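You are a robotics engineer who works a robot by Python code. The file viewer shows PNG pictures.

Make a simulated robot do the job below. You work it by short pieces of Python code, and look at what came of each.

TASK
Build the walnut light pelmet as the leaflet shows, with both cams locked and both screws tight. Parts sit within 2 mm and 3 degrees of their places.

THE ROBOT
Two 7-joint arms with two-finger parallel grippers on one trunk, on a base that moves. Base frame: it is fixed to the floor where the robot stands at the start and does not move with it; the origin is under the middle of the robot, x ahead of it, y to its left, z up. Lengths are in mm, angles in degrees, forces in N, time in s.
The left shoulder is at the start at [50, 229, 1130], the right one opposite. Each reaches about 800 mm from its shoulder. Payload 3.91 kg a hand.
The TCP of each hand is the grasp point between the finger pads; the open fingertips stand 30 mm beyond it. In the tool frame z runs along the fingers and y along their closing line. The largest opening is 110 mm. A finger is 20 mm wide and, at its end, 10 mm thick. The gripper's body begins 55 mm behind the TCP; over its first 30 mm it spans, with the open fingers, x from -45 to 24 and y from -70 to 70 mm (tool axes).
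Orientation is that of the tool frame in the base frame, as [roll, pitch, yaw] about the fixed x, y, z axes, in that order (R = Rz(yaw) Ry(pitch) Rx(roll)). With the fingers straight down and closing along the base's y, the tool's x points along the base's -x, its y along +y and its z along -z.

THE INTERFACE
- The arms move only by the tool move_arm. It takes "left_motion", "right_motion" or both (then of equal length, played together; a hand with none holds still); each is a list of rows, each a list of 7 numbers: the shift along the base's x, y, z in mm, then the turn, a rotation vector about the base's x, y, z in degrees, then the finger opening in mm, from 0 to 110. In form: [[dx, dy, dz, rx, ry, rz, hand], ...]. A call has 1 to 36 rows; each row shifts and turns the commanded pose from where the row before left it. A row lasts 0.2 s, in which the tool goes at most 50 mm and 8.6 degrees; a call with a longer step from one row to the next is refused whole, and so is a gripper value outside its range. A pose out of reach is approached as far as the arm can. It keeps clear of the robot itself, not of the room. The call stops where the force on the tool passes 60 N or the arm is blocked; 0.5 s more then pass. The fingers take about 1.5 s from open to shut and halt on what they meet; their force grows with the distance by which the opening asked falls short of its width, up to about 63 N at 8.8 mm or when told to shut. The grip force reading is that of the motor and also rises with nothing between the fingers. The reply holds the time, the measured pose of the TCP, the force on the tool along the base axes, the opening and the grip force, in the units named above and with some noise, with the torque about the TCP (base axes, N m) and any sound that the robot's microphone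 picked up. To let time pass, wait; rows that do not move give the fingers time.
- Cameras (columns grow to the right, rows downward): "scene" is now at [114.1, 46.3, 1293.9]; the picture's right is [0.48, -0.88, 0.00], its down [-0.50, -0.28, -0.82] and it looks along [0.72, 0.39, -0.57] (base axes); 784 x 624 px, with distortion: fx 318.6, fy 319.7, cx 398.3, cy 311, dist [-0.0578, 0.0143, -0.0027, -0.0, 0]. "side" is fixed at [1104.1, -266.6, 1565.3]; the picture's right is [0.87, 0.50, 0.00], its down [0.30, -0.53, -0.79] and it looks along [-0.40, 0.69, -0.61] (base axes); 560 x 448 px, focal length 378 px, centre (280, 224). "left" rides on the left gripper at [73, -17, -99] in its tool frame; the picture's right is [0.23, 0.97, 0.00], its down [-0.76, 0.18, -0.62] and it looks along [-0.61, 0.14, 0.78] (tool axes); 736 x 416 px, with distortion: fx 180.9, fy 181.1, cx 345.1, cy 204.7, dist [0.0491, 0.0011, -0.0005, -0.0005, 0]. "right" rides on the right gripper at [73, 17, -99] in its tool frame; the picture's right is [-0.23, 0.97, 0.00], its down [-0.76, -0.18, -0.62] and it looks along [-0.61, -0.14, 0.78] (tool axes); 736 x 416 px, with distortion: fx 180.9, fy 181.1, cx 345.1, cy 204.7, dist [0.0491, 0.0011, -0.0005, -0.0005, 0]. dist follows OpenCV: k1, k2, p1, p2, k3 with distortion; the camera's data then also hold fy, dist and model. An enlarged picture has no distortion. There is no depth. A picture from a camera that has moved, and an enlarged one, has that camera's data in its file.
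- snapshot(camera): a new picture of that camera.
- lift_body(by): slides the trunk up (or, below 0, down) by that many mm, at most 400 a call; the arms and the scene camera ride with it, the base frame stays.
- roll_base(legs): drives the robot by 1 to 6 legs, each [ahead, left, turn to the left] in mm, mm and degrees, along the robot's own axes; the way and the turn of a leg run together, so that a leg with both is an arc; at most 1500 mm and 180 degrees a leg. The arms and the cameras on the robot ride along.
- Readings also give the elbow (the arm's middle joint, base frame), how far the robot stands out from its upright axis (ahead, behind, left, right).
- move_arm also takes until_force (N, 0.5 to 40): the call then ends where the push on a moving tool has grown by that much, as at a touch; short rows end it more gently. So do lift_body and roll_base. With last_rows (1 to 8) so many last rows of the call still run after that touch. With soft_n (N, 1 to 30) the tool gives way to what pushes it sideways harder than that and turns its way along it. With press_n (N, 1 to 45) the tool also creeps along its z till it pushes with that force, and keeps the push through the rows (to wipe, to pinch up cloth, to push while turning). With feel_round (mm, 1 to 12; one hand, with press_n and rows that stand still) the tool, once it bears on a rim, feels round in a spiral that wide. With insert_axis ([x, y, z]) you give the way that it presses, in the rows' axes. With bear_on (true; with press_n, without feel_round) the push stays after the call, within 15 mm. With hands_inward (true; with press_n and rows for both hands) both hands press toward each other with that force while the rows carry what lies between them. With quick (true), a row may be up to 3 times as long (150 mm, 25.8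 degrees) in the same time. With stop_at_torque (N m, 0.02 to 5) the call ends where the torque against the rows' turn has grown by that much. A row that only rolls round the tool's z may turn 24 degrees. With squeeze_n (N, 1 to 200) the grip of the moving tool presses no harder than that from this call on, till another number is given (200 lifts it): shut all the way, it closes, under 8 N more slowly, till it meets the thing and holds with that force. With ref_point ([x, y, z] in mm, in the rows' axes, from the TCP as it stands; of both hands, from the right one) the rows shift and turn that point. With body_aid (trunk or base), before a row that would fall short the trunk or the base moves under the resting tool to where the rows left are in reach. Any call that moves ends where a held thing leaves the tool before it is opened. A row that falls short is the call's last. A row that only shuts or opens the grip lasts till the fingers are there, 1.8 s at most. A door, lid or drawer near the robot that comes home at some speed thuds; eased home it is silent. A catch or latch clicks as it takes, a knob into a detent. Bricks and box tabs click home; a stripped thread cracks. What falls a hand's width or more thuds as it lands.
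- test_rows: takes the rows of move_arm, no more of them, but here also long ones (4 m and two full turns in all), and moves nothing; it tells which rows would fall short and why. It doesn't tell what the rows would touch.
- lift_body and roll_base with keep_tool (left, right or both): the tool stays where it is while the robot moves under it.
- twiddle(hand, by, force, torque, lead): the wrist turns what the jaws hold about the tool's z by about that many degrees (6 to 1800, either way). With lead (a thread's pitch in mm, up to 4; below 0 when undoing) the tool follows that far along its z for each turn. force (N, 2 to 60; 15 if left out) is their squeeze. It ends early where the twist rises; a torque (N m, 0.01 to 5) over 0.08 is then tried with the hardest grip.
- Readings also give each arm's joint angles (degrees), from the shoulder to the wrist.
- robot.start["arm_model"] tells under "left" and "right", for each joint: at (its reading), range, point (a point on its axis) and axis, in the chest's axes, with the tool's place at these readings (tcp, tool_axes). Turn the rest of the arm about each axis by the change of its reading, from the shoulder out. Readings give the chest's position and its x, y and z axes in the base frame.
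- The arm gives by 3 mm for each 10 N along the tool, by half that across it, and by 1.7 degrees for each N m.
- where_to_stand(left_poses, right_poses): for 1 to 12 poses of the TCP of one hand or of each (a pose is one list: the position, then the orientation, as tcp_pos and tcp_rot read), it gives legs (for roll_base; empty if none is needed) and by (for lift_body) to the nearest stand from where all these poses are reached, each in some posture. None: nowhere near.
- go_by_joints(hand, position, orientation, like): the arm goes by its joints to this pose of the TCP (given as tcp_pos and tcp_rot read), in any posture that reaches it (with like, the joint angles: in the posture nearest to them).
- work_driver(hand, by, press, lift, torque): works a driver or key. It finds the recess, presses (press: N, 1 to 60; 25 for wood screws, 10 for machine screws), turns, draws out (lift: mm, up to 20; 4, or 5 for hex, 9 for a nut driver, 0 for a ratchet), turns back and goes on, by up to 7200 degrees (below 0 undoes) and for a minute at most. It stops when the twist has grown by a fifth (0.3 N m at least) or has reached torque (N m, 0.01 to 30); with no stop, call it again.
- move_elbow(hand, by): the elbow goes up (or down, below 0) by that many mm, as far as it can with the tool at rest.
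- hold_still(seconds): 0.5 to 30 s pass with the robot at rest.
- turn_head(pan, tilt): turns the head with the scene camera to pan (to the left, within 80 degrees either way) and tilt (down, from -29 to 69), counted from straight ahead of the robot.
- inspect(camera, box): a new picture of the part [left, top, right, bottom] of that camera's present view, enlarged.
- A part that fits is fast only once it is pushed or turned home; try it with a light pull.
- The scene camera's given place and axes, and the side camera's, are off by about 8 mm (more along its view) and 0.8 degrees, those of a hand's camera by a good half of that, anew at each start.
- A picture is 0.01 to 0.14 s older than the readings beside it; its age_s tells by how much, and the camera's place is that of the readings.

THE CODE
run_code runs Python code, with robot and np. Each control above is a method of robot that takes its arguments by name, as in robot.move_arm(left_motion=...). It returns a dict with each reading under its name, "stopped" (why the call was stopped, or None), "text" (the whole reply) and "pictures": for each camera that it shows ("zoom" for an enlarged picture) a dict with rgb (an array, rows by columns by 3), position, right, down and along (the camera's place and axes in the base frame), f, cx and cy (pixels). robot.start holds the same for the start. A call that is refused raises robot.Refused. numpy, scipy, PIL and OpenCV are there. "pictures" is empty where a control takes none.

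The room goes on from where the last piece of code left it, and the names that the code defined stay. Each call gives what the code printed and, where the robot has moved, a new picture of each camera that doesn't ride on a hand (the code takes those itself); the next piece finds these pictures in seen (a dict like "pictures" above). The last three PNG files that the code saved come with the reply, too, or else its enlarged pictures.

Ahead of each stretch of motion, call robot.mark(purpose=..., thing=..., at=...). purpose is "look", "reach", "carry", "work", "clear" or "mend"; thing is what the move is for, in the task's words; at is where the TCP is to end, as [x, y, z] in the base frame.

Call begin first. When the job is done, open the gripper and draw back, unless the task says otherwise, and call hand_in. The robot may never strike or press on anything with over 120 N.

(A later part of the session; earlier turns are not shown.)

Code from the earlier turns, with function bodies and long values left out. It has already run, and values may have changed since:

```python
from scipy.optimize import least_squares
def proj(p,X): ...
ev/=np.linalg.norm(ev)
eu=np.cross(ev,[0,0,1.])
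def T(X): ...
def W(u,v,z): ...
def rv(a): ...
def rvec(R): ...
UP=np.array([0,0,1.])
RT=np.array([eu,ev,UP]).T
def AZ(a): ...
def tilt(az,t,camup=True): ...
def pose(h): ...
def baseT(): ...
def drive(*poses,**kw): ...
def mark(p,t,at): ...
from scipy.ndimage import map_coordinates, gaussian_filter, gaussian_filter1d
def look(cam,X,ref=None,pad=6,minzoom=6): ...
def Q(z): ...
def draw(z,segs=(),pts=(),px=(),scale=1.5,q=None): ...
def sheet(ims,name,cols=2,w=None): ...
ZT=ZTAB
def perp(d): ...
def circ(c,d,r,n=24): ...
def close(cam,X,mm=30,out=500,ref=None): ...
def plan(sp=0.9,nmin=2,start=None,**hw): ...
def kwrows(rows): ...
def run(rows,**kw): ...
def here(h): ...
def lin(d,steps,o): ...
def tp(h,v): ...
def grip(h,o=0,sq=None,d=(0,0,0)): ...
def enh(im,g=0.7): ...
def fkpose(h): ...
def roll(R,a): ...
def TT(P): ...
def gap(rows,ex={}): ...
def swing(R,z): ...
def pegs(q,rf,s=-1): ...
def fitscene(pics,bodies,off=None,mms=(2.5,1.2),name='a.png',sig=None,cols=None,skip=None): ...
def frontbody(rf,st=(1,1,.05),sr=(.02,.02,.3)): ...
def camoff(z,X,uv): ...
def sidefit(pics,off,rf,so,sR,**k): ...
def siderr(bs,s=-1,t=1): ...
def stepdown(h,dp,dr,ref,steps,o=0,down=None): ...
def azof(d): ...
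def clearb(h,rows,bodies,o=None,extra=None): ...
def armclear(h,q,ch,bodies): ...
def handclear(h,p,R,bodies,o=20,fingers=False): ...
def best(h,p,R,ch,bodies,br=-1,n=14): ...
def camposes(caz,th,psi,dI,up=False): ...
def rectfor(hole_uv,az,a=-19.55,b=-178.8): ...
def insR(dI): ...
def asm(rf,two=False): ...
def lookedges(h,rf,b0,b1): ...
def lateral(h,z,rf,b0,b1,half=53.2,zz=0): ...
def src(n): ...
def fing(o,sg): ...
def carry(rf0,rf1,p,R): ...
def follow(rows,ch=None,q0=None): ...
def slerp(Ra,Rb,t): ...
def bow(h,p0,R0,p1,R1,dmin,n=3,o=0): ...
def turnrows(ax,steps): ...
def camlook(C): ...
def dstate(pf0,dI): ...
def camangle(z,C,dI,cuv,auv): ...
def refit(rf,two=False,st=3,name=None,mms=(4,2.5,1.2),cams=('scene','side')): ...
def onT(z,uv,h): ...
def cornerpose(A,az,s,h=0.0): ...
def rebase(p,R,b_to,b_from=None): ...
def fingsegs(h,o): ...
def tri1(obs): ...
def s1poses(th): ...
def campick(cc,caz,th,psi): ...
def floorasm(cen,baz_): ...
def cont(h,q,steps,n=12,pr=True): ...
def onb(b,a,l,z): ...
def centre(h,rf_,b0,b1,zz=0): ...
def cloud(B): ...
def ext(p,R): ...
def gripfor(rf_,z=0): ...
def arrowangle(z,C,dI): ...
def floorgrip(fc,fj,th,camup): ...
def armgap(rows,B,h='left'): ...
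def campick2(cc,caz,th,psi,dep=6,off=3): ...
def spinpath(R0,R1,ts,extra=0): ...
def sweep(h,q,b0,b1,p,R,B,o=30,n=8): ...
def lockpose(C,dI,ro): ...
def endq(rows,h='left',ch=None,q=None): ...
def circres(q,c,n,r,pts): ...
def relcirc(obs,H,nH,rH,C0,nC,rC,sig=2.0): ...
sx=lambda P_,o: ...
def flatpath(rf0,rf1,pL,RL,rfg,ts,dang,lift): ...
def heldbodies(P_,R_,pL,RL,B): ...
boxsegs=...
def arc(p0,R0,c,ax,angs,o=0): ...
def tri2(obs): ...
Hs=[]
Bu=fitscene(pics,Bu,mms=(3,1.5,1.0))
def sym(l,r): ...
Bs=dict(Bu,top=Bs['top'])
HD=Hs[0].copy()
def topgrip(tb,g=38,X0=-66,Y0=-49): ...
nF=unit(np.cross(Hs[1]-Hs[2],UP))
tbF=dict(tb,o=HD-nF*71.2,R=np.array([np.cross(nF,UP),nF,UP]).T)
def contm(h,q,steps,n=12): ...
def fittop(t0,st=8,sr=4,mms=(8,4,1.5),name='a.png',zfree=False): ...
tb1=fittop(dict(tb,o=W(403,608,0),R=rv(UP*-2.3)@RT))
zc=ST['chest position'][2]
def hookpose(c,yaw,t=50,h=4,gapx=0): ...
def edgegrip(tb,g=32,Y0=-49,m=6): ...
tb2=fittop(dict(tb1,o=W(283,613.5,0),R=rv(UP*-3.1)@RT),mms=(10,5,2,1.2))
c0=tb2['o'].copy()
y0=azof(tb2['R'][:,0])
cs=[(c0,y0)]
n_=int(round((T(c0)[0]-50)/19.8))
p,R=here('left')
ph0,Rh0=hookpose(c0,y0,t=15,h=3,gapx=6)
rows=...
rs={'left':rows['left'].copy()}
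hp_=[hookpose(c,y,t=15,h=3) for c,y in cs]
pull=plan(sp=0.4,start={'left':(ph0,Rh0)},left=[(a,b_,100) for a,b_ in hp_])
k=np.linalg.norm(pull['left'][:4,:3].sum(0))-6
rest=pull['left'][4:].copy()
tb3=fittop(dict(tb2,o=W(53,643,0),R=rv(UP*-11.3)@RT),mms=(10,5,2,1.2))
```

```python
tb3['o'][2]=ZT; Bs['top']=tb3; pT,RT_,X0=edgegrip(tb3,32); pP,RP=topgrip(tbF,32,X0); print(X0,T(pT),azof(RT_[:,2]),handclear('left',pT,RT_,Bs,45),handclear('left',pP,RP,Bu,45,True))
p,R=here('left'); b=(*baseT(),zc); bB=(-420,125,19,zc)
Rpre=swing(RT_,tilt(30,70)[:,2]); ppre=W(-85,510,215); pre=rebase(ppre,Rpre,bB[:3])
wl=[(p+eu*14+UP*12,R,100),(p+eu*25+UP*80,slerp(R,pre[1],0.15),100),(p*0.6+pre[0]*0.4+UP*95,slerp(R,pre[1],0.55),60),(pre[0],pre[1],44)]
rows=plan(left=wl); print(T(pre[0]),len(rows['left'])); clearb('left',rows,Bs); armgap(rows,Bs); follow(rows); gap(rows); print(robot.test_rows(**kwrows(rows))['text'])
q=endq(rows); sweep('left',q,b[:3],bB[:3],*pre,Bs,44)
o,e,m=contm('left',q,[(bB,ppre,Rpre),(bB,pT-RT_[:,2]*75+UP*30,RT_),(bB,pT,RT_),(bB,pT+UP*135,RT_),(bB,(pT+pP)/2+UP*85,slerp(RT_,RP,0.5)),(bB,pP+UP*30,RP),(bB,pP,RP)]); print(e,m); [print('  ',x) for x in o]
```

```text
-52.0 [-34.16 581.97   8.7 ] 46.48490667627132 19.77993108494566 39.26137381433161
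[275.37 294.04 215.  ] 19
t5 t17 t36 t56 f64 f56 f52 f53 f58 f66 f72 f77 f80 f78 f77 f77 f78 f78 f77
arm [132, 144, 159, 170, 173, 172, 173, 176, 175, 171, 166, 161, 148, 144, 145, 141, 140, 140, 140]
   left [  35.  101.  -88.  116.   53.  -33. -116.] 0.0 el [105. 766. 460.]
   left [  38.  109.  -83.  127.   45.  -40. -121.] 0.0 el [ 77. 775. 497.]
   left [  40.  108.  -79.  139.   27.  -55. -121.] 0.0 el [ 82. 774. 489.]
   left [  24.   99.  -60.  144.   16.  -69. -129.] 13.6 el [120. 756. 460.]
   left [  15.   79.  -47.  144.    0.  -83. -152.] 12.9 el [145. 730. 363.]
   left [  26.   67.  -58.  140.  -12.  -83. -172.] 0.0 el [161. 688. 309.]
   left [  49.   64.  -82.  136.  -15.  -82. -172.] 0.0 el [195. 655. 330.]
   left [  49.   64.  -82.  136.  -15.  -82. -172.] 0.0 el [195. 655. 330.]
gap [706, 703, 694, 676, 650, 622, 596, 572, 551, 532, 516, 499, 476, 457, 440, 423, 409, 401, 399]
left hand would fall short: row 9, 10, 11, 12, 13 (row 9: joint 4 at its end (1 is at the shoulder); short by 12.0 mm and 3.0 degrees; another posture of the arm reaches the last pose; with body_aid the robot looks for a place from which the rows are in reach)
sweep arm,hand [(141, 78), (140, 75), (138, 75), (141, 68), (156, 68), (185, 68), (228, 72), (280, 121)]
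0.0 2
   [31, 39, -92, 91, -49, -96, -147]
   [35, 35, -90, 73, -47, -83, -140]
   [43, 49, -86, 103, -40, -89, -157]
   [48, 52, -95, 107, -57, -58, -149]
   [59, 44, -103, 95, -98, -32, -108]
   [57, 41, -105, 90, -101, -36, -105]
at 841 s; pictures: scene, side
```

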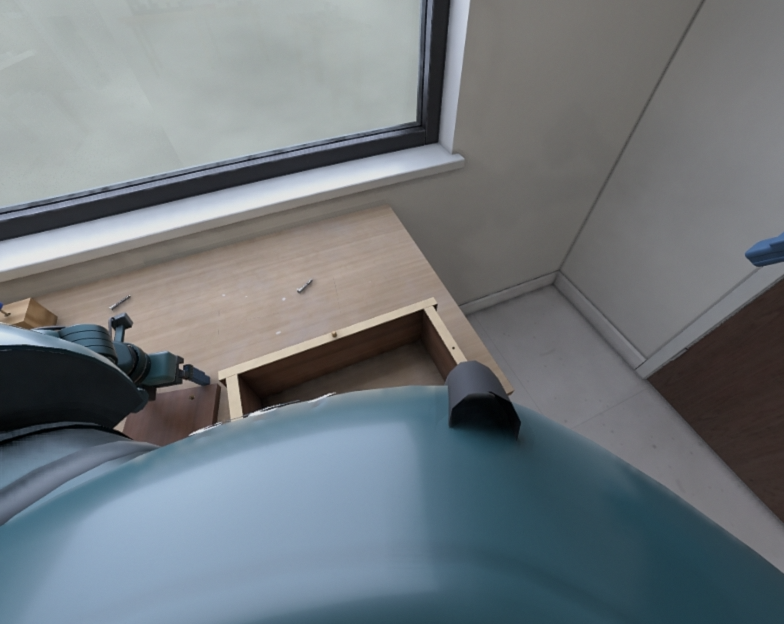

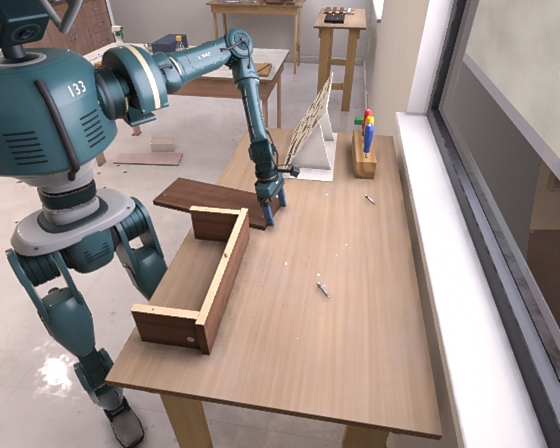

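```python
Rpre=roll(swing(RT_,tilt(25,55)[:,2]),-35); ppre=W(-85,560,200); pre=rebase(ppre,Rpre,bB[:3])
wl=[(p+eu*14+UP*12,R,100),(p+eu*45+UP*85,slerp(R,pre[1],0.15),100),(p*0.5+pre[0]*0.5+UP*75+eu*45,slerp(R,pre[1],0.6),60),(pre[0],pre[1],44)]
rows=plan(left=wl); print(T(pre[0]),len(rows['left'])); clearb('left',rows,Bs); armgap(rows,Bs); follow(rows); t=robot.test_rows(**kwrows(rows))['text']; print(t)
q=endq(rows); sweep('left',q,b[:3],bB[:3],*pre,Bs,44)
o,e,m=contm('left',q,[(bB,ppre,Rpre),(bB,pT-RT_[:,2]*85+UP*70,slerp(Rpre,RT_,0.8)),(bB,pT-RT_[:,2]*70,RT_),(bB,pT,RT_),(bB,pT+UP*135,RT_),(bB,(pT+pP)/2+UP*85,slerp(RT_,RP,0.5)),(bB,pP+UP*30,RP),(bB,pP,RP)]); print(e,m); [print('  ',x) for x in o]
if t.startswith('every') and e<1:
    mark('reach','top board',pT); r=run(rows)
    r=drive(bB[:3])
    tb4=fittop(tb3,st=3,sr=1,mms=(3,1.5,1.0))
```

```text
[316.31 322.75 200.  ] 15
t4 t20 t51 t80 f85 f88 f96 f102 f105 f105 f102 f98 f95 f93 f93
arm [132, 146, 171, 187, 187, 185, 186, 186, 186, 183, 168, 156, 150, 149, 149]
   left [  35.  101.  -88.  116.   52.  -33. -116.] 0.0 el [105. 766. 460.]
   left [  38.  109.  -79.  122.   57.  -37. -130.] 0.0 el [ 78. 775. 496.]
   left [  42.  104.  -72.  130.   43.  -47. -130.] 0.0 el [ 95. 770. 474.]
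   left [  44.   92.  -68.  133.   29.  -56. -135.] 0.0 el [132. 750. 430.]
   left [  45.   78.  -68.  132.   15.  -62. -144.] 0.0 el [169. 708. 375.]
   left [  45.   74.  -68.  132.   12.  -63. -147.] 0.0 el [176. 696. 363.]
every row is in reach
sweep arm,hand [(149, 93), (164, 81), (162, 73), (162, 54), (167, 51), (190, 59), (230, 77), (277, 127)]
0.0 13
   [32, 46, -87, 107, -43, -93, -150]
   [29, 36, -90, 83, -51, -93, -143]
   [34, 35, -89, 73, -48, -83, -140]
   [41, 49, -84, 103, -41, -88, -158]
   [47, 52, -93, 107, -57, -58, -149]
   [58, 44, -102, 95, -99, -31, -108]
   [56, 42, -104, 90, -102, -35, -105]
  left T [315.25 322.98 200.16] read-cam [-0.67 -0.66 -2.21] F [0.66 0.6  0.  ] M [ 0.03  0.01 -0.04] open 43.7 grip 0.1 q [45.8, 74.0, -69.8, 131.4, 11.3, -62.8, -146.5]
  t 844.6 stopped None chest z 1272.7 ["left joints allow a turn about the tool's z of: [30.0, -360.0]", 'stops so far: 3']
drive [[-159. -257.   55.]] -> [-421.9   124.08   18.83] None
edges 39 rms mm 0.22232574879822908
  top moved [-1.06  1.75  0.02 -0.03  0.13  0.11] +- [0.17 0.22 0.15 0.05 0.04 0.04]
  front moved [-0.06 -0.06 -0.01 -0.   -0.02  0.01] +- [0.15 0.16 0.16 0.04 0.05 0.04]
  side moved [ 0. -0.  0.  0. -0. -0.] +- [0.2  0.2  0.2  0.05 0.05 0.05]
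  side2 moved [ 0.1  -0.07  0.15 -0.    0.   -0.01] +- [0.15 0.16 0.16 0.05 0.04 0.05]
  cams [[1.1, 0.8, -1.1], [-0.1, 0.1, -0.1]]
top [ 46.19 643.11   0.02] -11.407942700486663
at 848 s; pictures: scene, side, a.png
```

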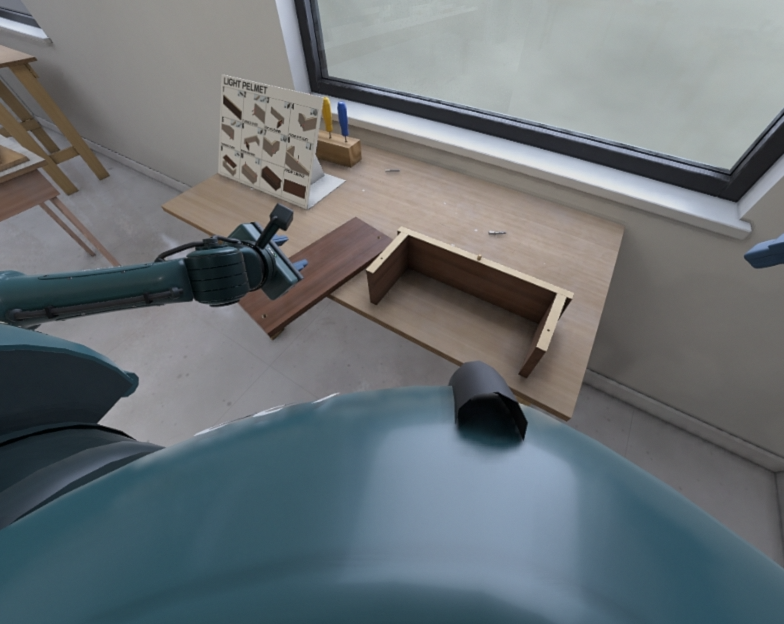

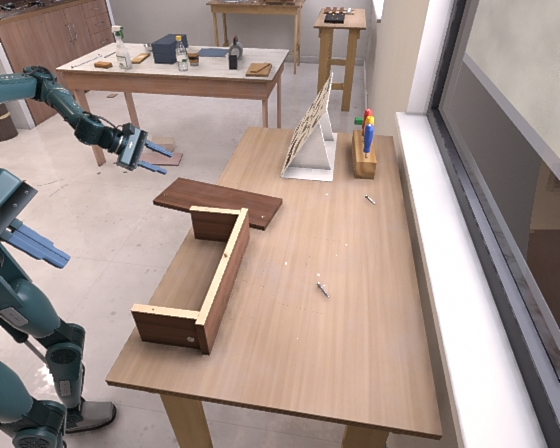

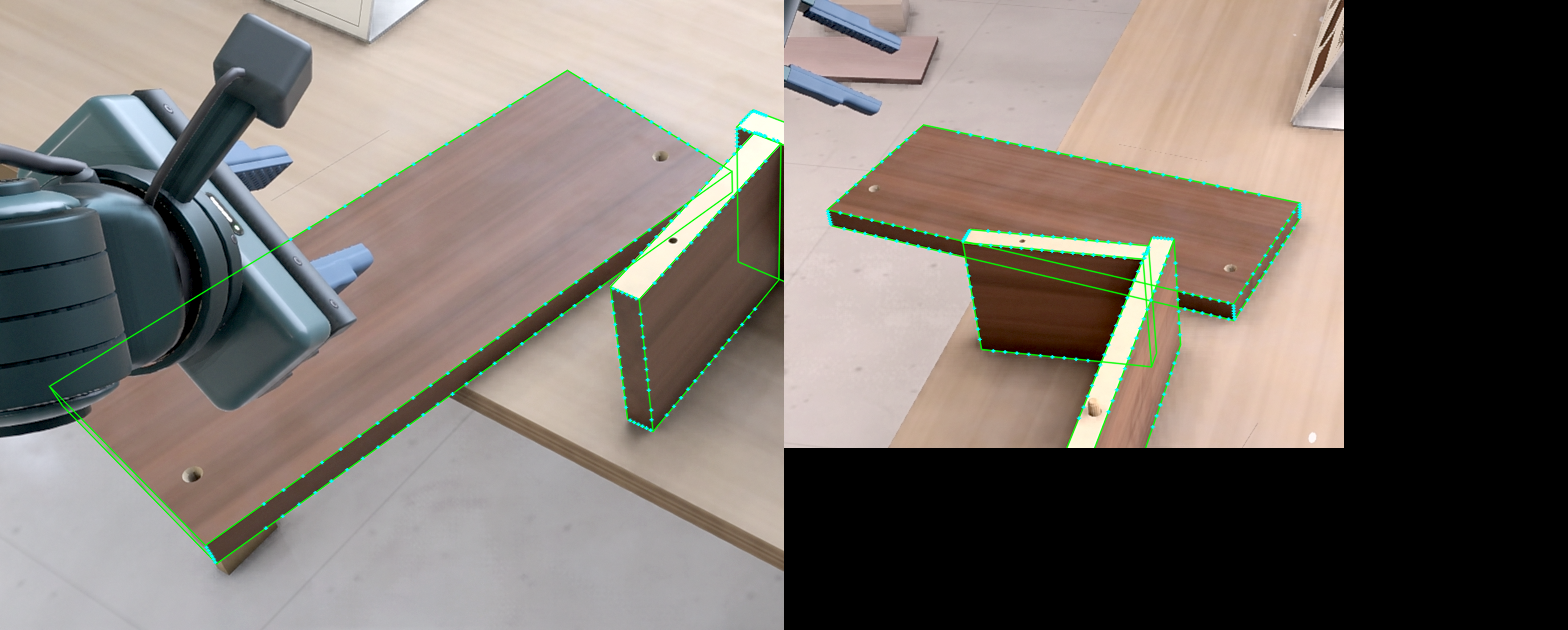

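```python
tb4['R']=rv(UP*azof(tb4['R'][:,0]))@RT; tb4['o'][2]=ZT; Bs['top']=tb4
pT,RT_,X0=edgegrip(tb4,32,Y0=-41,m=7); print(X0,T(pT),handclear('left',pT,RT_,Bs,45))
p,R=here('left'); zT=RT_[:,2]
rows=plan(sp=0.85,left=[(pT-zT*90+UP*85,slerp(R,RT_,0.75),44),(pT-zT*85+UP*10,RT_,44),(pT-zT*62,RT_,44)]); clearb('left',rows,Bs); armgap(rows,Bs)
t=robot.test_rows(**kwrows({'left':np.vstack([rows['left'],lin(zT,[31,31],44),lin(UP,[45]*3,44)])}))['text']; print(t)
if t.startswith('every'):
    r=run(rows)
    X=tp('left',(0,0,40)); zs=[close(c,X,60,600) for c in('scene','side','left')]
    sheet([draw(z,segs=boxsegs({'t':tb4})+fingsegs('left',44),scale=1) for z in zs],'a.png',3)
```

```text
-54.0 [-35.47 591.8    8.8 ] 11.781865571271268
s121 s117 s112 t100 t86 t73 t61 t45 t32 t25 t16 t15
arm [272, 263, 249, 235, 221, 208, 196, 181, 164, 152, 140, 136]
every row is in reach
  left T [-78.9  546.73   9.82] read-cam [-0.81 -0.86 -1.06] F [ 0.27  0.43 -0.6 ] M [ 0.03 -0.   -0.02] open 43.7 grip 0.0 q [29.5, 36.7, -89.9, 81.7, -50.7, -91.0, -142.3]
  t 850.3 stopped None chest z 1271.6 ["left joints allow a turn about the tool's z of: [60.0, -320.0]", 'stops so far: 3']
at 850 s; pictures: scene, side, a.png
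```

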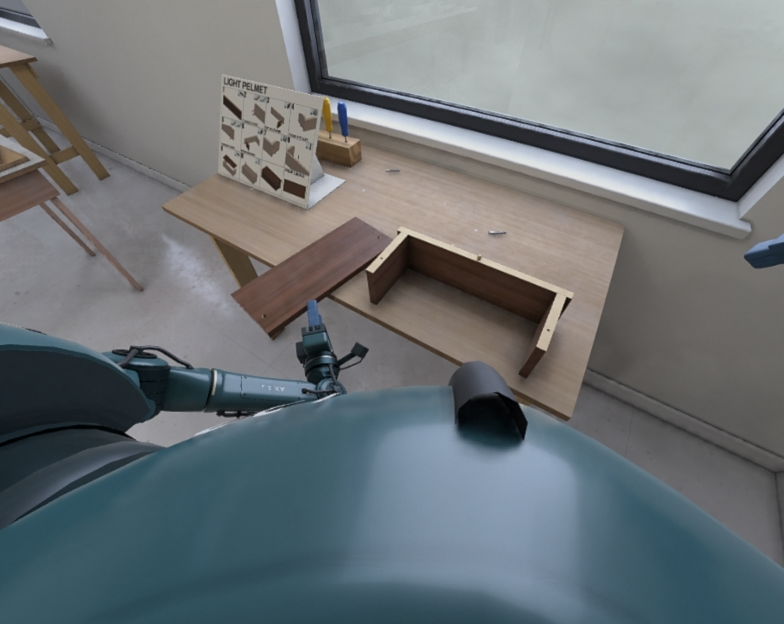

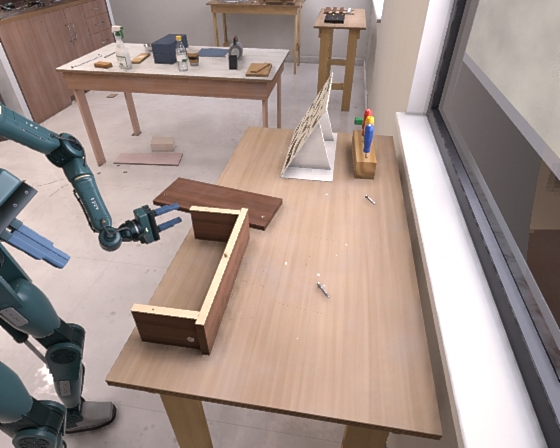

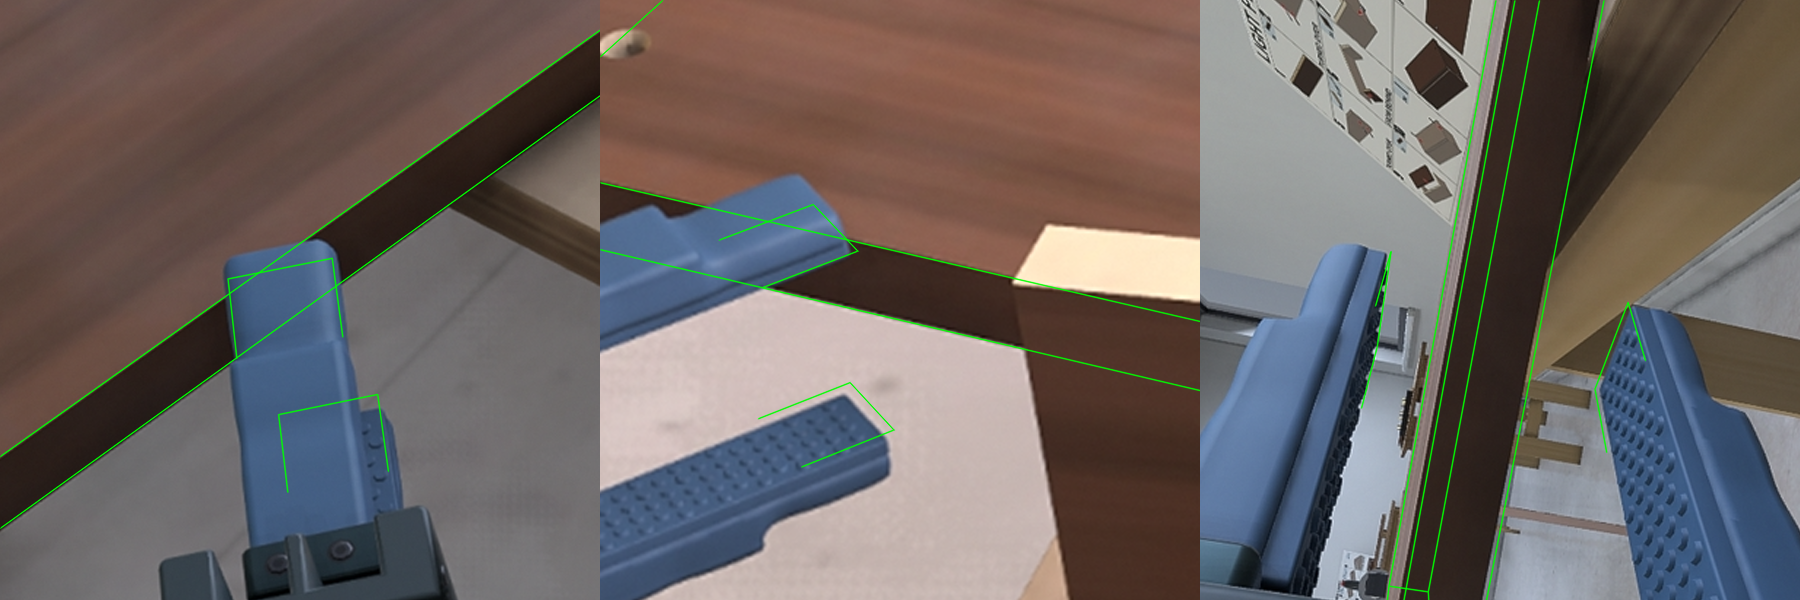

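```python
r=run({'left':lin(zT,[8,16,16,8],40)})
r=run({'left':lin(zT,[5,5,4],34)},until_force=4)
r=grip('left',0,sq=200)
if 15<r['left_opening']<20:
    pG,RG=here('left'); mark('carry','top board',pP)
    r=run({'left':lin(UP,[4,8,12,10,6],0)})
    P_,R_=here('left'); th=heldbodies(P_,R_,pG,RG,{'t':tb4})['t']
    th=fittop(th,st=4,sr=2,mms=(6,3,1.2),zfree=True); print('tilt',RT.T@th['R'][:,2])
```

```text
left T [-45.95 583.69  10.17] read-cam [-1.16 -1.54 -0.52] F [ 0.72 -0.92 -0.6 ] M [-0.03 -0.01 -0.01] open 40.0 grip 0.2 q [32.9, 36.1, -88.2, 74.8, -48.9, -83.9, -140.1]
  t 851.5 stopped None chest z 1271.6 ["left joints allow a turn about the tool's z of: [60.0, -320.0]", 'stops so far: 3']
  left T [-36.25 592.38   9.1 ] read-cam [ 0.27 -1.13 -0.34] F [ 0.01 -0.54  0.1 ] M [ 0.03 -0.03  0.02] open 33.9 grip 0.0 q [33.7, 35.5, -87.9, 72.2, -48.6, -81.7, -139.4]
  t 852.5 stopped None chest z 1271.6 ["left joints allow a turn about the tool's z of: [60.0, -320.0]", 'stops so far: 3']
  left T [-35.32 592.98   7.44] read-cam [-0.69 -1.83  0.81] F [-0.29 -0.21  0.9 ] M [-0.38  0.35 -0.07] open 17.7 grip 62.7 q [33.7, 35.5, -87.8, 72.2, -48.5, -81.7, -139.3]
  t 853.3 stopped None chest z 1271.5 ['left_mean force: [0.12, 0.08, -0.17]', 'right_mean force: [-0.01, -0.23, -0.24]', "left joints allow a turn about the tool's z of: [60.0, -320.0]", 'stops so far: 3']
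  left T [-37.65 592.42  48.75] read-cam [-0.52 -0.76 -0.89] F [-0.08  0.35 -6.8 ] M [-0.39  0.62  0.01] open 17.7 grip 62.6 q [36.6, 41.1, -88.1, 83.5, -45.4, -83.9, -145.2]
  t 855.1 stopped None chest z 1271.6 ["left joints allow a turn about the tool's z of: [30.0, -330.0]", 'stops so far: 3']
edges 41 rms mm 0.23955405316697842
  top moved [ 1.81  1.12 -1.23 -0.1   0.03  0.08] +- [0.17 0.21 0.21 0.06 0.04 0.04]
  front moved [-0.06 -0.04 -0.02 -0.01 -0.03 -0.  ] +- [0.15 0.16 0.16 0.05 0.05 0.04]
  side moved [ 0.  0.  0. -0. -0.  0.] +- [0.2  0.2  0.2  0.05 0.05 0.05]
  side2 moved [ 0.08 -0.05  0.14  0.    0.   -0.  ] +- [0.15 0.16 0.17 0.05 0.05 0.05]
  cams [[1.1, 1.1, -0.8], [-0.1, 0.0, -0.0]]
top [ 45.67 643.54  39.24] -11.402962833988738
tilt [0.01 0.   1.  ]
at 855 s; pictures: scene, side, a.png
```

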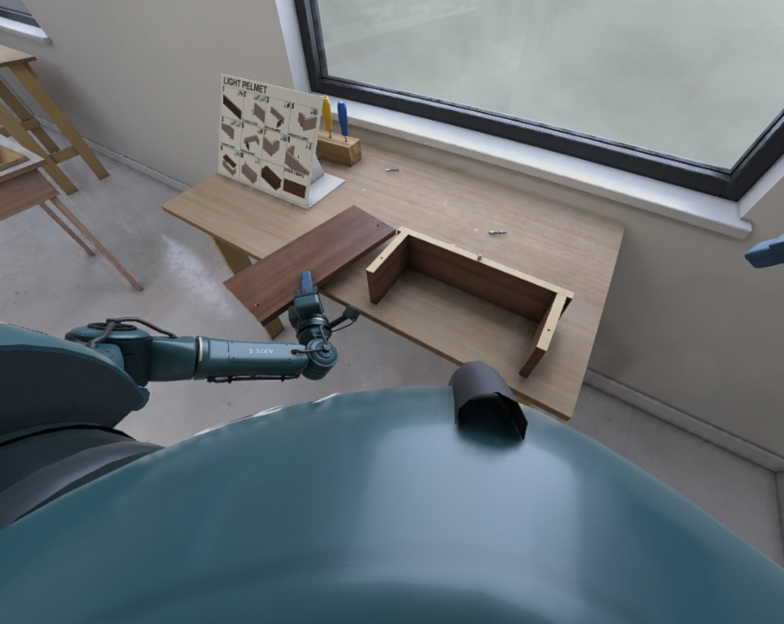

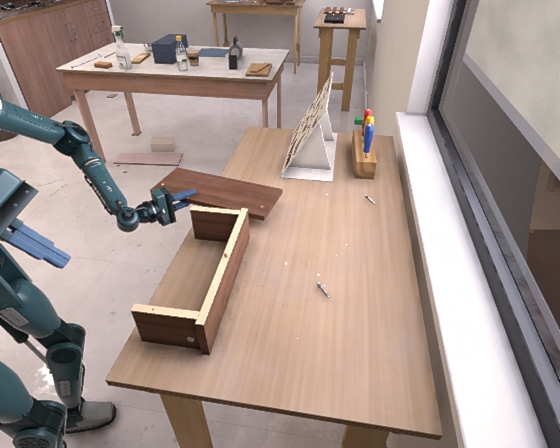

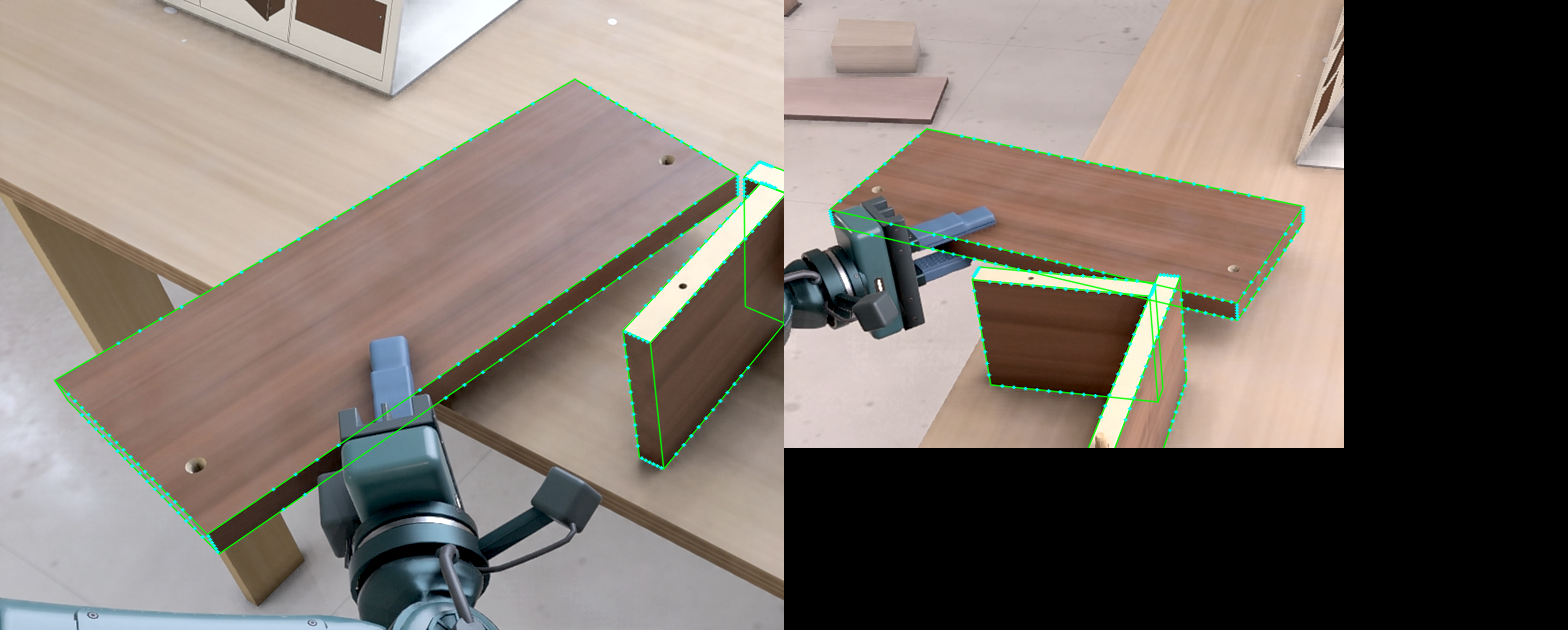

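```python
def moveto(th,tgt,P_,R_):
    Rz=tgt['R']@th['R'].T; return tgt['o']+Rz@(P_-th['o']),Rz@R_
tbF['o']=HD-nF*71.6; tbF['o'][2]=ZT+106.7
P_,R_=here('left'); P_=(P_+pose('left')[0]+fkpose('left')[0])/3; pP,RP=moveto(th,tbF,P_,R_); print(T(pP))
TCL=(cloud({'t':th})-P_)@R_
wl=[(P_+UP*75-eu*10,R_,0),(P_*0.85+pP*0.15+UP*105-eu*22,slerp(R_,RP,0.18),0),(P_*0.45+pP*0.55+UP*85-eu*28,slerp(R_,RP,0.6),0),(pP+UP*38-eu*6,slerp(R_,RP,0.97),0),(pP+UP*22,RP,0)]
rows=plan(sp=0.75,left=wl); Bx={k:v for k,v in Bs.items() if k!='top'}; Bx['dowel']=dict(o=HD,R=RT,lo=(-4,-4,0),hi=(4,4,10))
clearb('left',rows,Bx,o=18,extra=TCL); armgap(rows,Bx); follow(rows); t=robot.test_rows(**kwrows(rows))['text']; print(t)
if t.startswith('every'):
    r=run(rows)
    th=fittop(dict(tbF,o=tbF['o']+UP*22),st=4,sr=2,mms=(5,2.5,1.2,1.0),zfree=True)
    print('off',RT.T@(th['o']-tbF['o']),RT.T@rvec(th['R']@tbF['R'].T))
```

```text
[ 42.22 357.63 114.95]
t37 f45 f40 f22 f37 f46 f49 f50 d48 d42 d42 d40 d38 d35 d31 d28 d17 d12
arm [137, 147, 165, 180, 194, 205, 210, 212, 213, 210, 204, 194, 180, 163, 144, 127, 114, 109]
   left [  37.   42.  -88.   85.  -45.  -84. -146.] 0.0 el [-371.  588.  237.]
   left [  41.   53.  -87.  106.  -43.  -84. -155.] 0.0 el [-396.  623.  278.]
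   left [  44.   59.  -90.  114.  -49.  -71. -154.] 0.0 el [-412.  638.  302.]
   left [  47.   60.  -93.  114.  -58.  -56. -149.] 0.0 el [-411.  641.  310.]
   left [  50.   55.  -95.  109.  -71.  -41. -138.] 0.0 el [-386.  635.  306.]
   left [  55.   46.  -97.   98.  -93.  -30. -115.] 0.0 el [-339.  617.  298.]
   left [  57.   43. -101.   92. -103.  -32. -104.] 0.0 el [-323.  609.  298.]
every row is in reach
  left T [ 44.44 358.92 134.99] read-cam [-1.57 -0.23  1.47] F [-0.5  -0.45 -8.2 ] M [0.53 0.53 0.02] open 17.7 grip 62.9 q [56.6, 42.7, -100.8, 91.1, -103.1, -32.4, -103.8]
  t 859.5 stopped None chest z 1274.9 ["left joints allow a turn about the tool's z of: [110.0, -270.0]", 'stops so far: 3']
edges 31 rms mm 0.1818964601888554
  top moved [ 2.01  0.47 -1.29  0.22 -0.31  0.23] +- [0.16 0.2  0.21 0.03 0.08 0.03]
  front moved [-0.06 -0.13 -0.1  -0.01 -0.01 -0.  ] +- [0.15 0.19 0.2  0.04 0.05 0.03]
  side moved [ 0.14 -0.09 -0.03 -0.01 -0.01  0.01] +- [0.17 0.17 0.18 0.05 0.05 0.05]
  side2 moved [-0.08  5.5   0.16 -0.02  0.01 -0.06] +- [0.2  0.38 0.23 0.05 0.05 0.07]
  cams [[0.2, 0.5, -0.9], [-0.0, -0.2, 0.1]]
top [111.65 287.08 127.41] -89.57376938577694
off [ 2.01  0.47 20.71] [ 0.22 -0.31  0.23]
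at 860 s; pictures: scene, side, a.png
```

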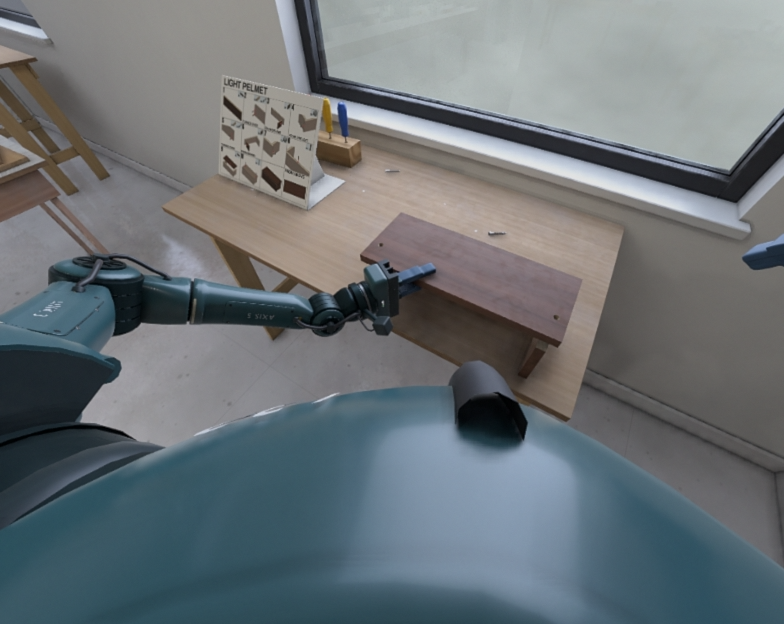

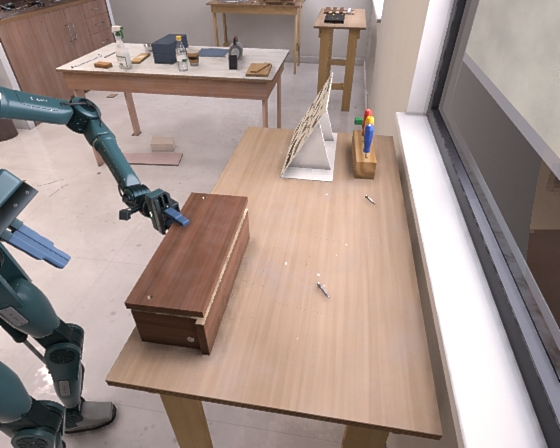

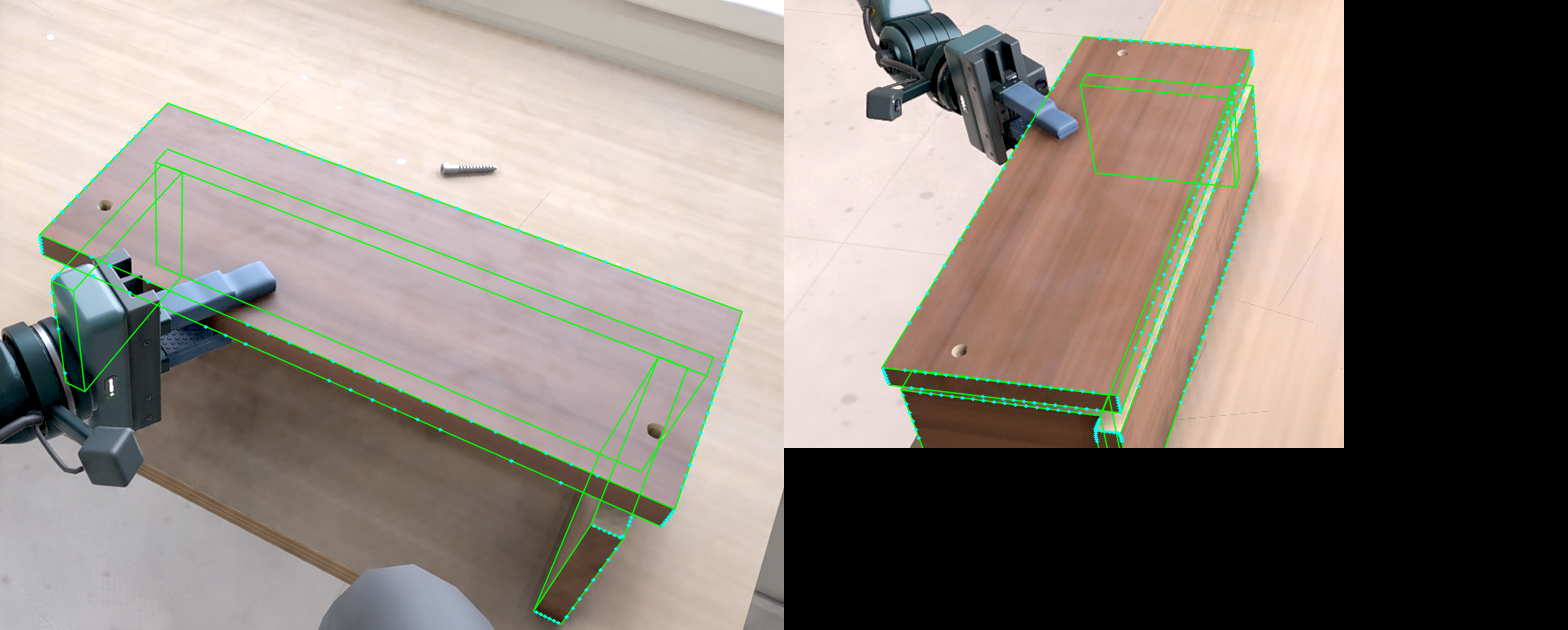

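```python
def holecen(z,X,r=5.5,n=UP,mm=1.2,bright=None):
    "centre pixel of a round rim near X by edge search"
    q=Q(z); img=gaussian_filter(z['rgb'].astype(float),(1.2,1.2,0)); a,b=perp(n); c=X.copy()
    for it in range(3):
        pts=[]
        for t in np.linspace(0,2*np.pi,36,endpoint=False):
            s=np.linspace(r-mm*(2-0.5*it),r+mm*(2-0.5*it),41); uv=proj(q,c+np.outer(s,a*np.cos(t)+b*np.sin(t)))
            pr=np.stack([map_coordinates(img[...,k],[uv[:,1]-0.5,uv[:,0]-0.5],order=1) for k in range(3)],-1); g=np.linalg.norm(np.gradient(pr,axis=0),axis=1); i=g[1:-1].argmax()+1
            pts.append((s[i]*np.cos(t),s[i]*np.sin(t)))
        pts=np.array(pts); f=least_squares(lambda x:np.r_[np.linalg.norm(pts-x[:2],axis=1)-x[2],(x[2]-r)*2],[0,0,r],loss='cauchy',f_scale=0.2).x; c=c+a*f[0]+b*f[1]
    return proj(q,c),c,f[2]
def topstate(th,name='a.png'):
    Xs=cloud({'t':th}); L=TT(Xs)
    pics=[look('scene',np.vstack([Xs,cloud({'s':Bu['side']})]),pad=6),look('side',np.vstack([Xs,cloud({'s':Bu['side']})]),pad=6),look('side',np.vstack([Xs[L[:,1]<130],cloud({'s':Bu['side']})]),pad=6),look('scene',np.vstack([Xs[L[:,1]<150],cloud({'s':Bu['side']})]),pad=6)]
    B={'top':dict(th,st=np.array([2,2,2]),sr=np.array([1,1,1])),'front':dict(Bu['front'],st=.5,sr=.1),'side':dict(Bu['side'],st=.5,sr=.1)}
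    Bn=fitscene(pics,B,mms=(2.5,1.2,0.9),name=name,cols=2); t=Bn['top']; sh=(Bn['front']['o']-Bu['front']['o']+Bn['side']['o']-Bu['side']['o'])/2
    hb=[t['o']+t['R']@np.array(x) for x in((0,71.6,0),(-179.05,-34.6,0),(179.05,-34.6,0))]
    print('assembly shift',RT.T@sh); [print('  ',nm,RT.T@(a-sh-b_)) for nm,a,b_ in zip(('dowel','left','right'),hb,Hs)]
    print('  turn',RT.T@rvec(t['R']@tbF['R'].T)); return t,sh,hb
th,sh,hb=topstate(th)
zz=[]
for i in(1,2):
    X=hb[i]+UP*17.6; obs=[]
    for c in('scene','side'):
        z=close(c,X,14,400); uv,cc_,rr_=holecen(z,X); obs.append((z,uv)); zz.append(enh(draw(z,segs=circ(cc_,UP,rr_),pts=[X],scale=1))); print(c,RT.T@(cc_-X),rr_)
    X2,e=tri2(obs); print('hole',i,T(X2),e,RT.T@(X2-Hs[i]))
sheet(zz,'b.png',4)
```

```text
edges 56 rms mm 0.18537460582933035
  top moved [-0.02  0.19  0.04  0.03 -0.01 -0.01] +- [0.19 0.23 0.24 0.03 0.06 0.02]
  front moved [ 0.   -0.06 -0.15 -0.06 -0.05  0.02] +- [0.2  0.31 0.41 0.06 0.06 0.03]
  side moved [ 0.12  0.08 -0.09 -0.03 -0.03  0.03] +- [0.21 0.24 0.29 0.06 0.06 0.08]
  cams [[0.1, 0.6, -0.7], [0.0, -0.1, 0.1], [-0.0, -0.0, 0.0], [-0.1, 0.6, -0.5]]
assembly shift [ 0.06  0.01 -0.12]
   dowel [ 1.92  0.94 21.39]
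   left [ 1.2   0.19 21.12]
   right [ 2.62  0.24 19.62]
  turn [ 0.25 -0.33  0.23]
scene [-0.05 -0.75  0.  ] 5.414511170300756
side [-0.3  -0.56  0.  ] 5.461225258382782
hole 1 [ 75.52 465.23 145.78] [0.02, 0.02] [ 1.07 -0.64 38.77]
scene [ 0.62 -0.65  0.  ] 5.43720115498019
side [-0.64  0.55  0.  ] 5.408919308924001
hole 2 [ 78.21 107.59 145.03] [0.17, 0.17] [ 2.54 -0.14 38.05]
at 860 s; pictures: a.png, b.png
```

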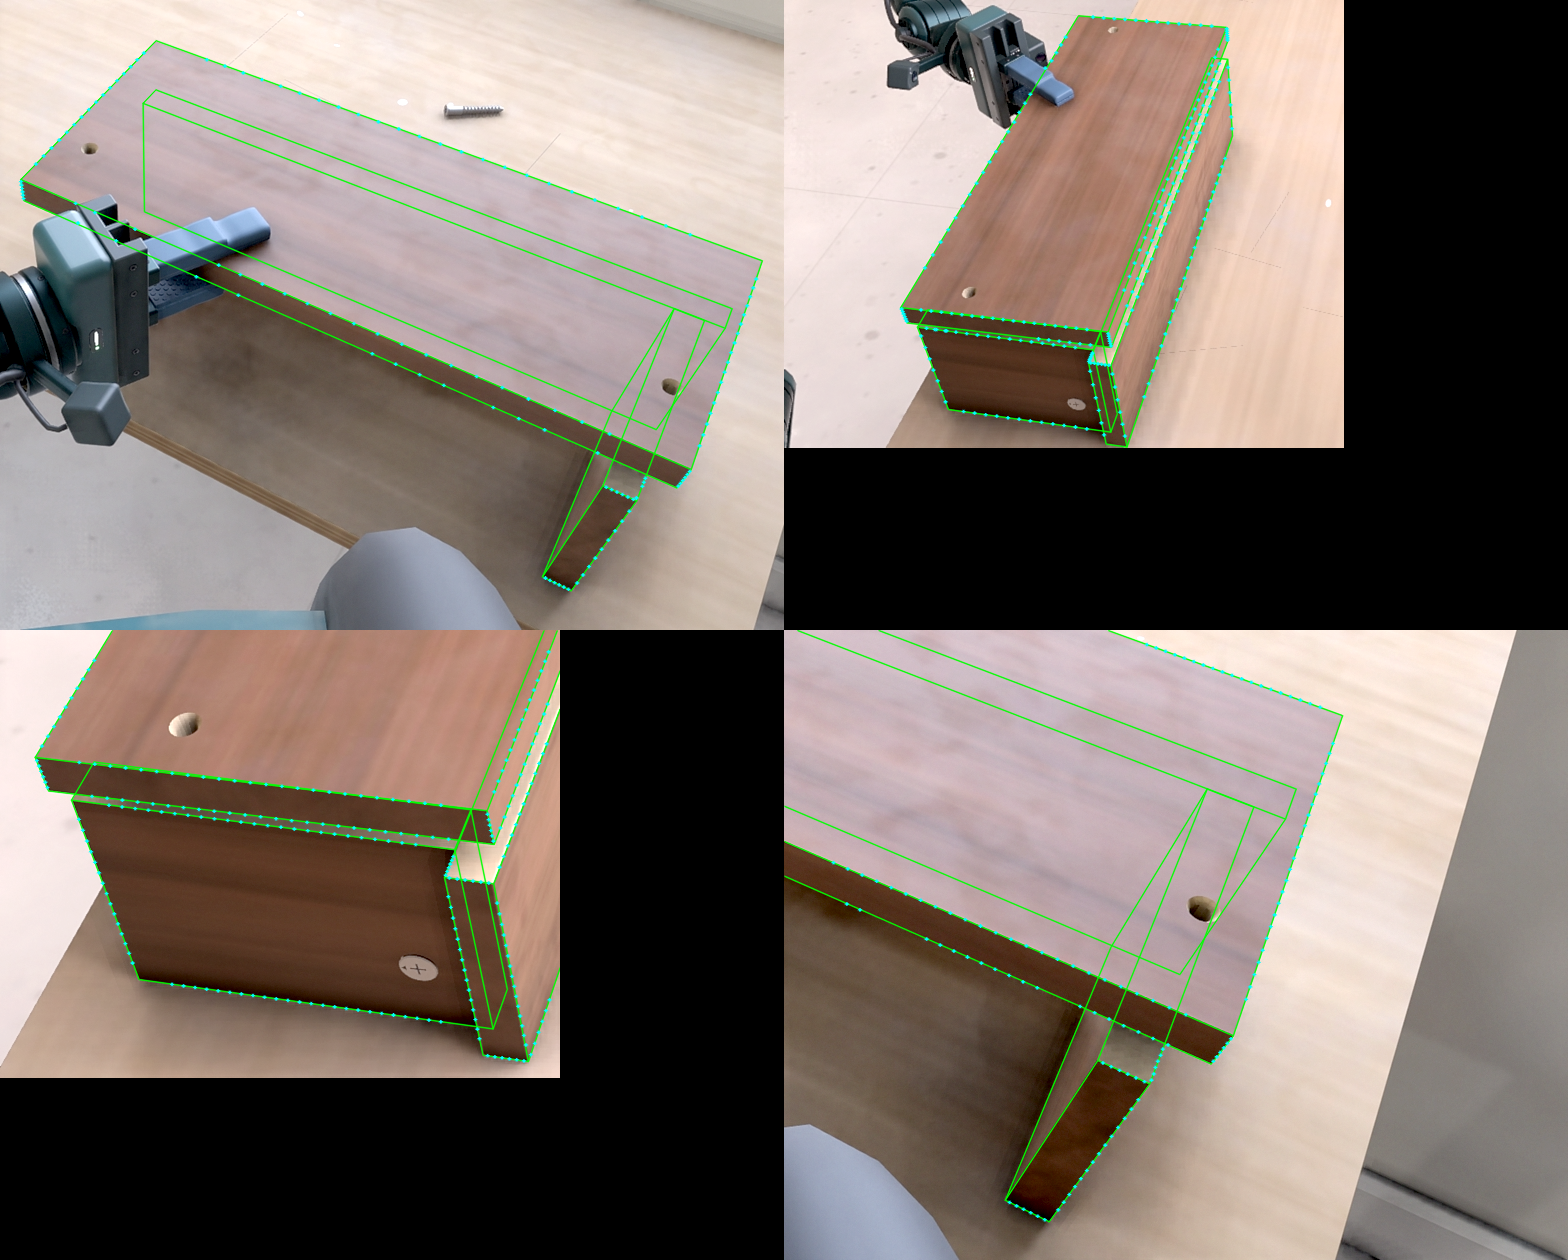

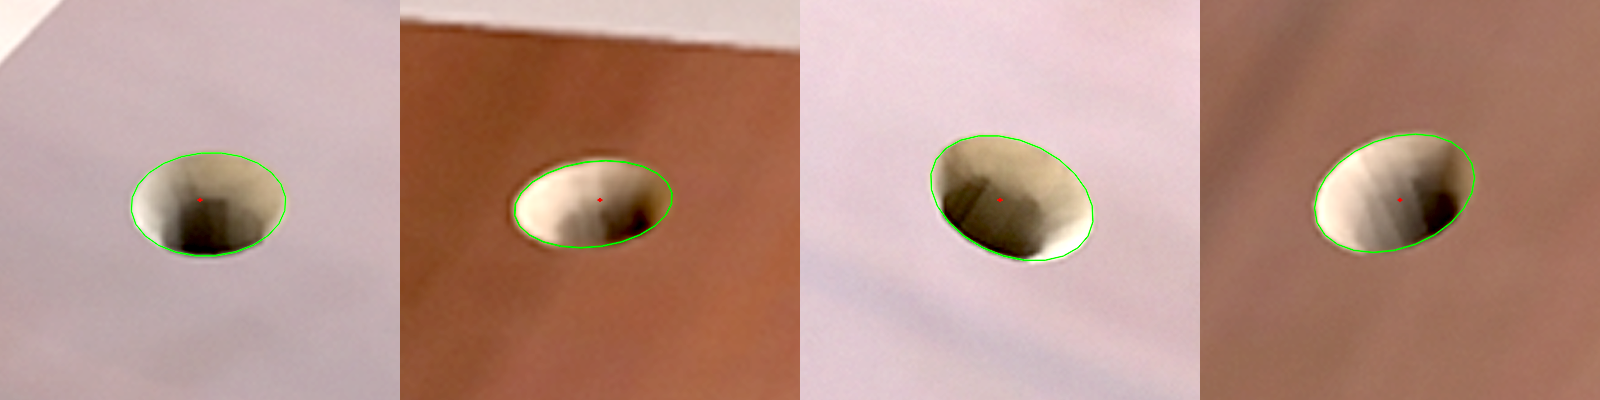

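```python
dp=-(eu*1.87+ev*0.6); dr=-rvec(th['R']@tbF['R'].T)
r=run(stepdown('left',dp,dr,hb[0],[3,3.5,3]))
th,sh,hb=topstate(dict(tbF,o=tbF['o']+UP*11.8))
```

```text
left T [ 43.24 358.79 130.07] read-cam [-2.22 -2.39 -1.11] F [-0.34  0.24 -7.  ] M [ 0.48  0.52 -0.03] open 17.7 grip 63.1 q [56.0, 42.1, -101.2, 90.0, -104.0, -33.4, -102.7]
  t 861.3 stopped None chest z 1274.9 ["left joints allow a turn about the tool's z of: [110.0, -270.0]", 'stops so far: 3']
edges 56 rms mm 0.10130262859543707
  top moved [ 0.76  0.16  2.52 -0.34 -0.1   0.13] +- [0.19 0.23 0.26 0.03 0.06 0.02]
  front moved [-0.03 -0.07 -0.14 -0.05 -0.05  0.02] +- [0.2  0.31 0.41 0.06 0.06 0.03]
  side moved [ 0.15  0.05 -0.38  0.08 -0.02  0.04] +- [0.21 0.25 0.31 0.07 0.06 0.08]
  cams [[0.2, 0.6, -0.9], [0.0, -0.1, 0.1], [-0.0, -0.1, 0.0], [-0.1, 0.6, -0.5]]
assembly shift [ 0.06 -0.01 -0.26]
   dowel [ 0.7   0.34 14.82]
   left [ 0.27 -0.24 13.13]
   right [ 1.1  -0.19 15.31]
  turn [-0.34 -0.1   0.13]
at 861 s; pictures: scene, side, a.png
```

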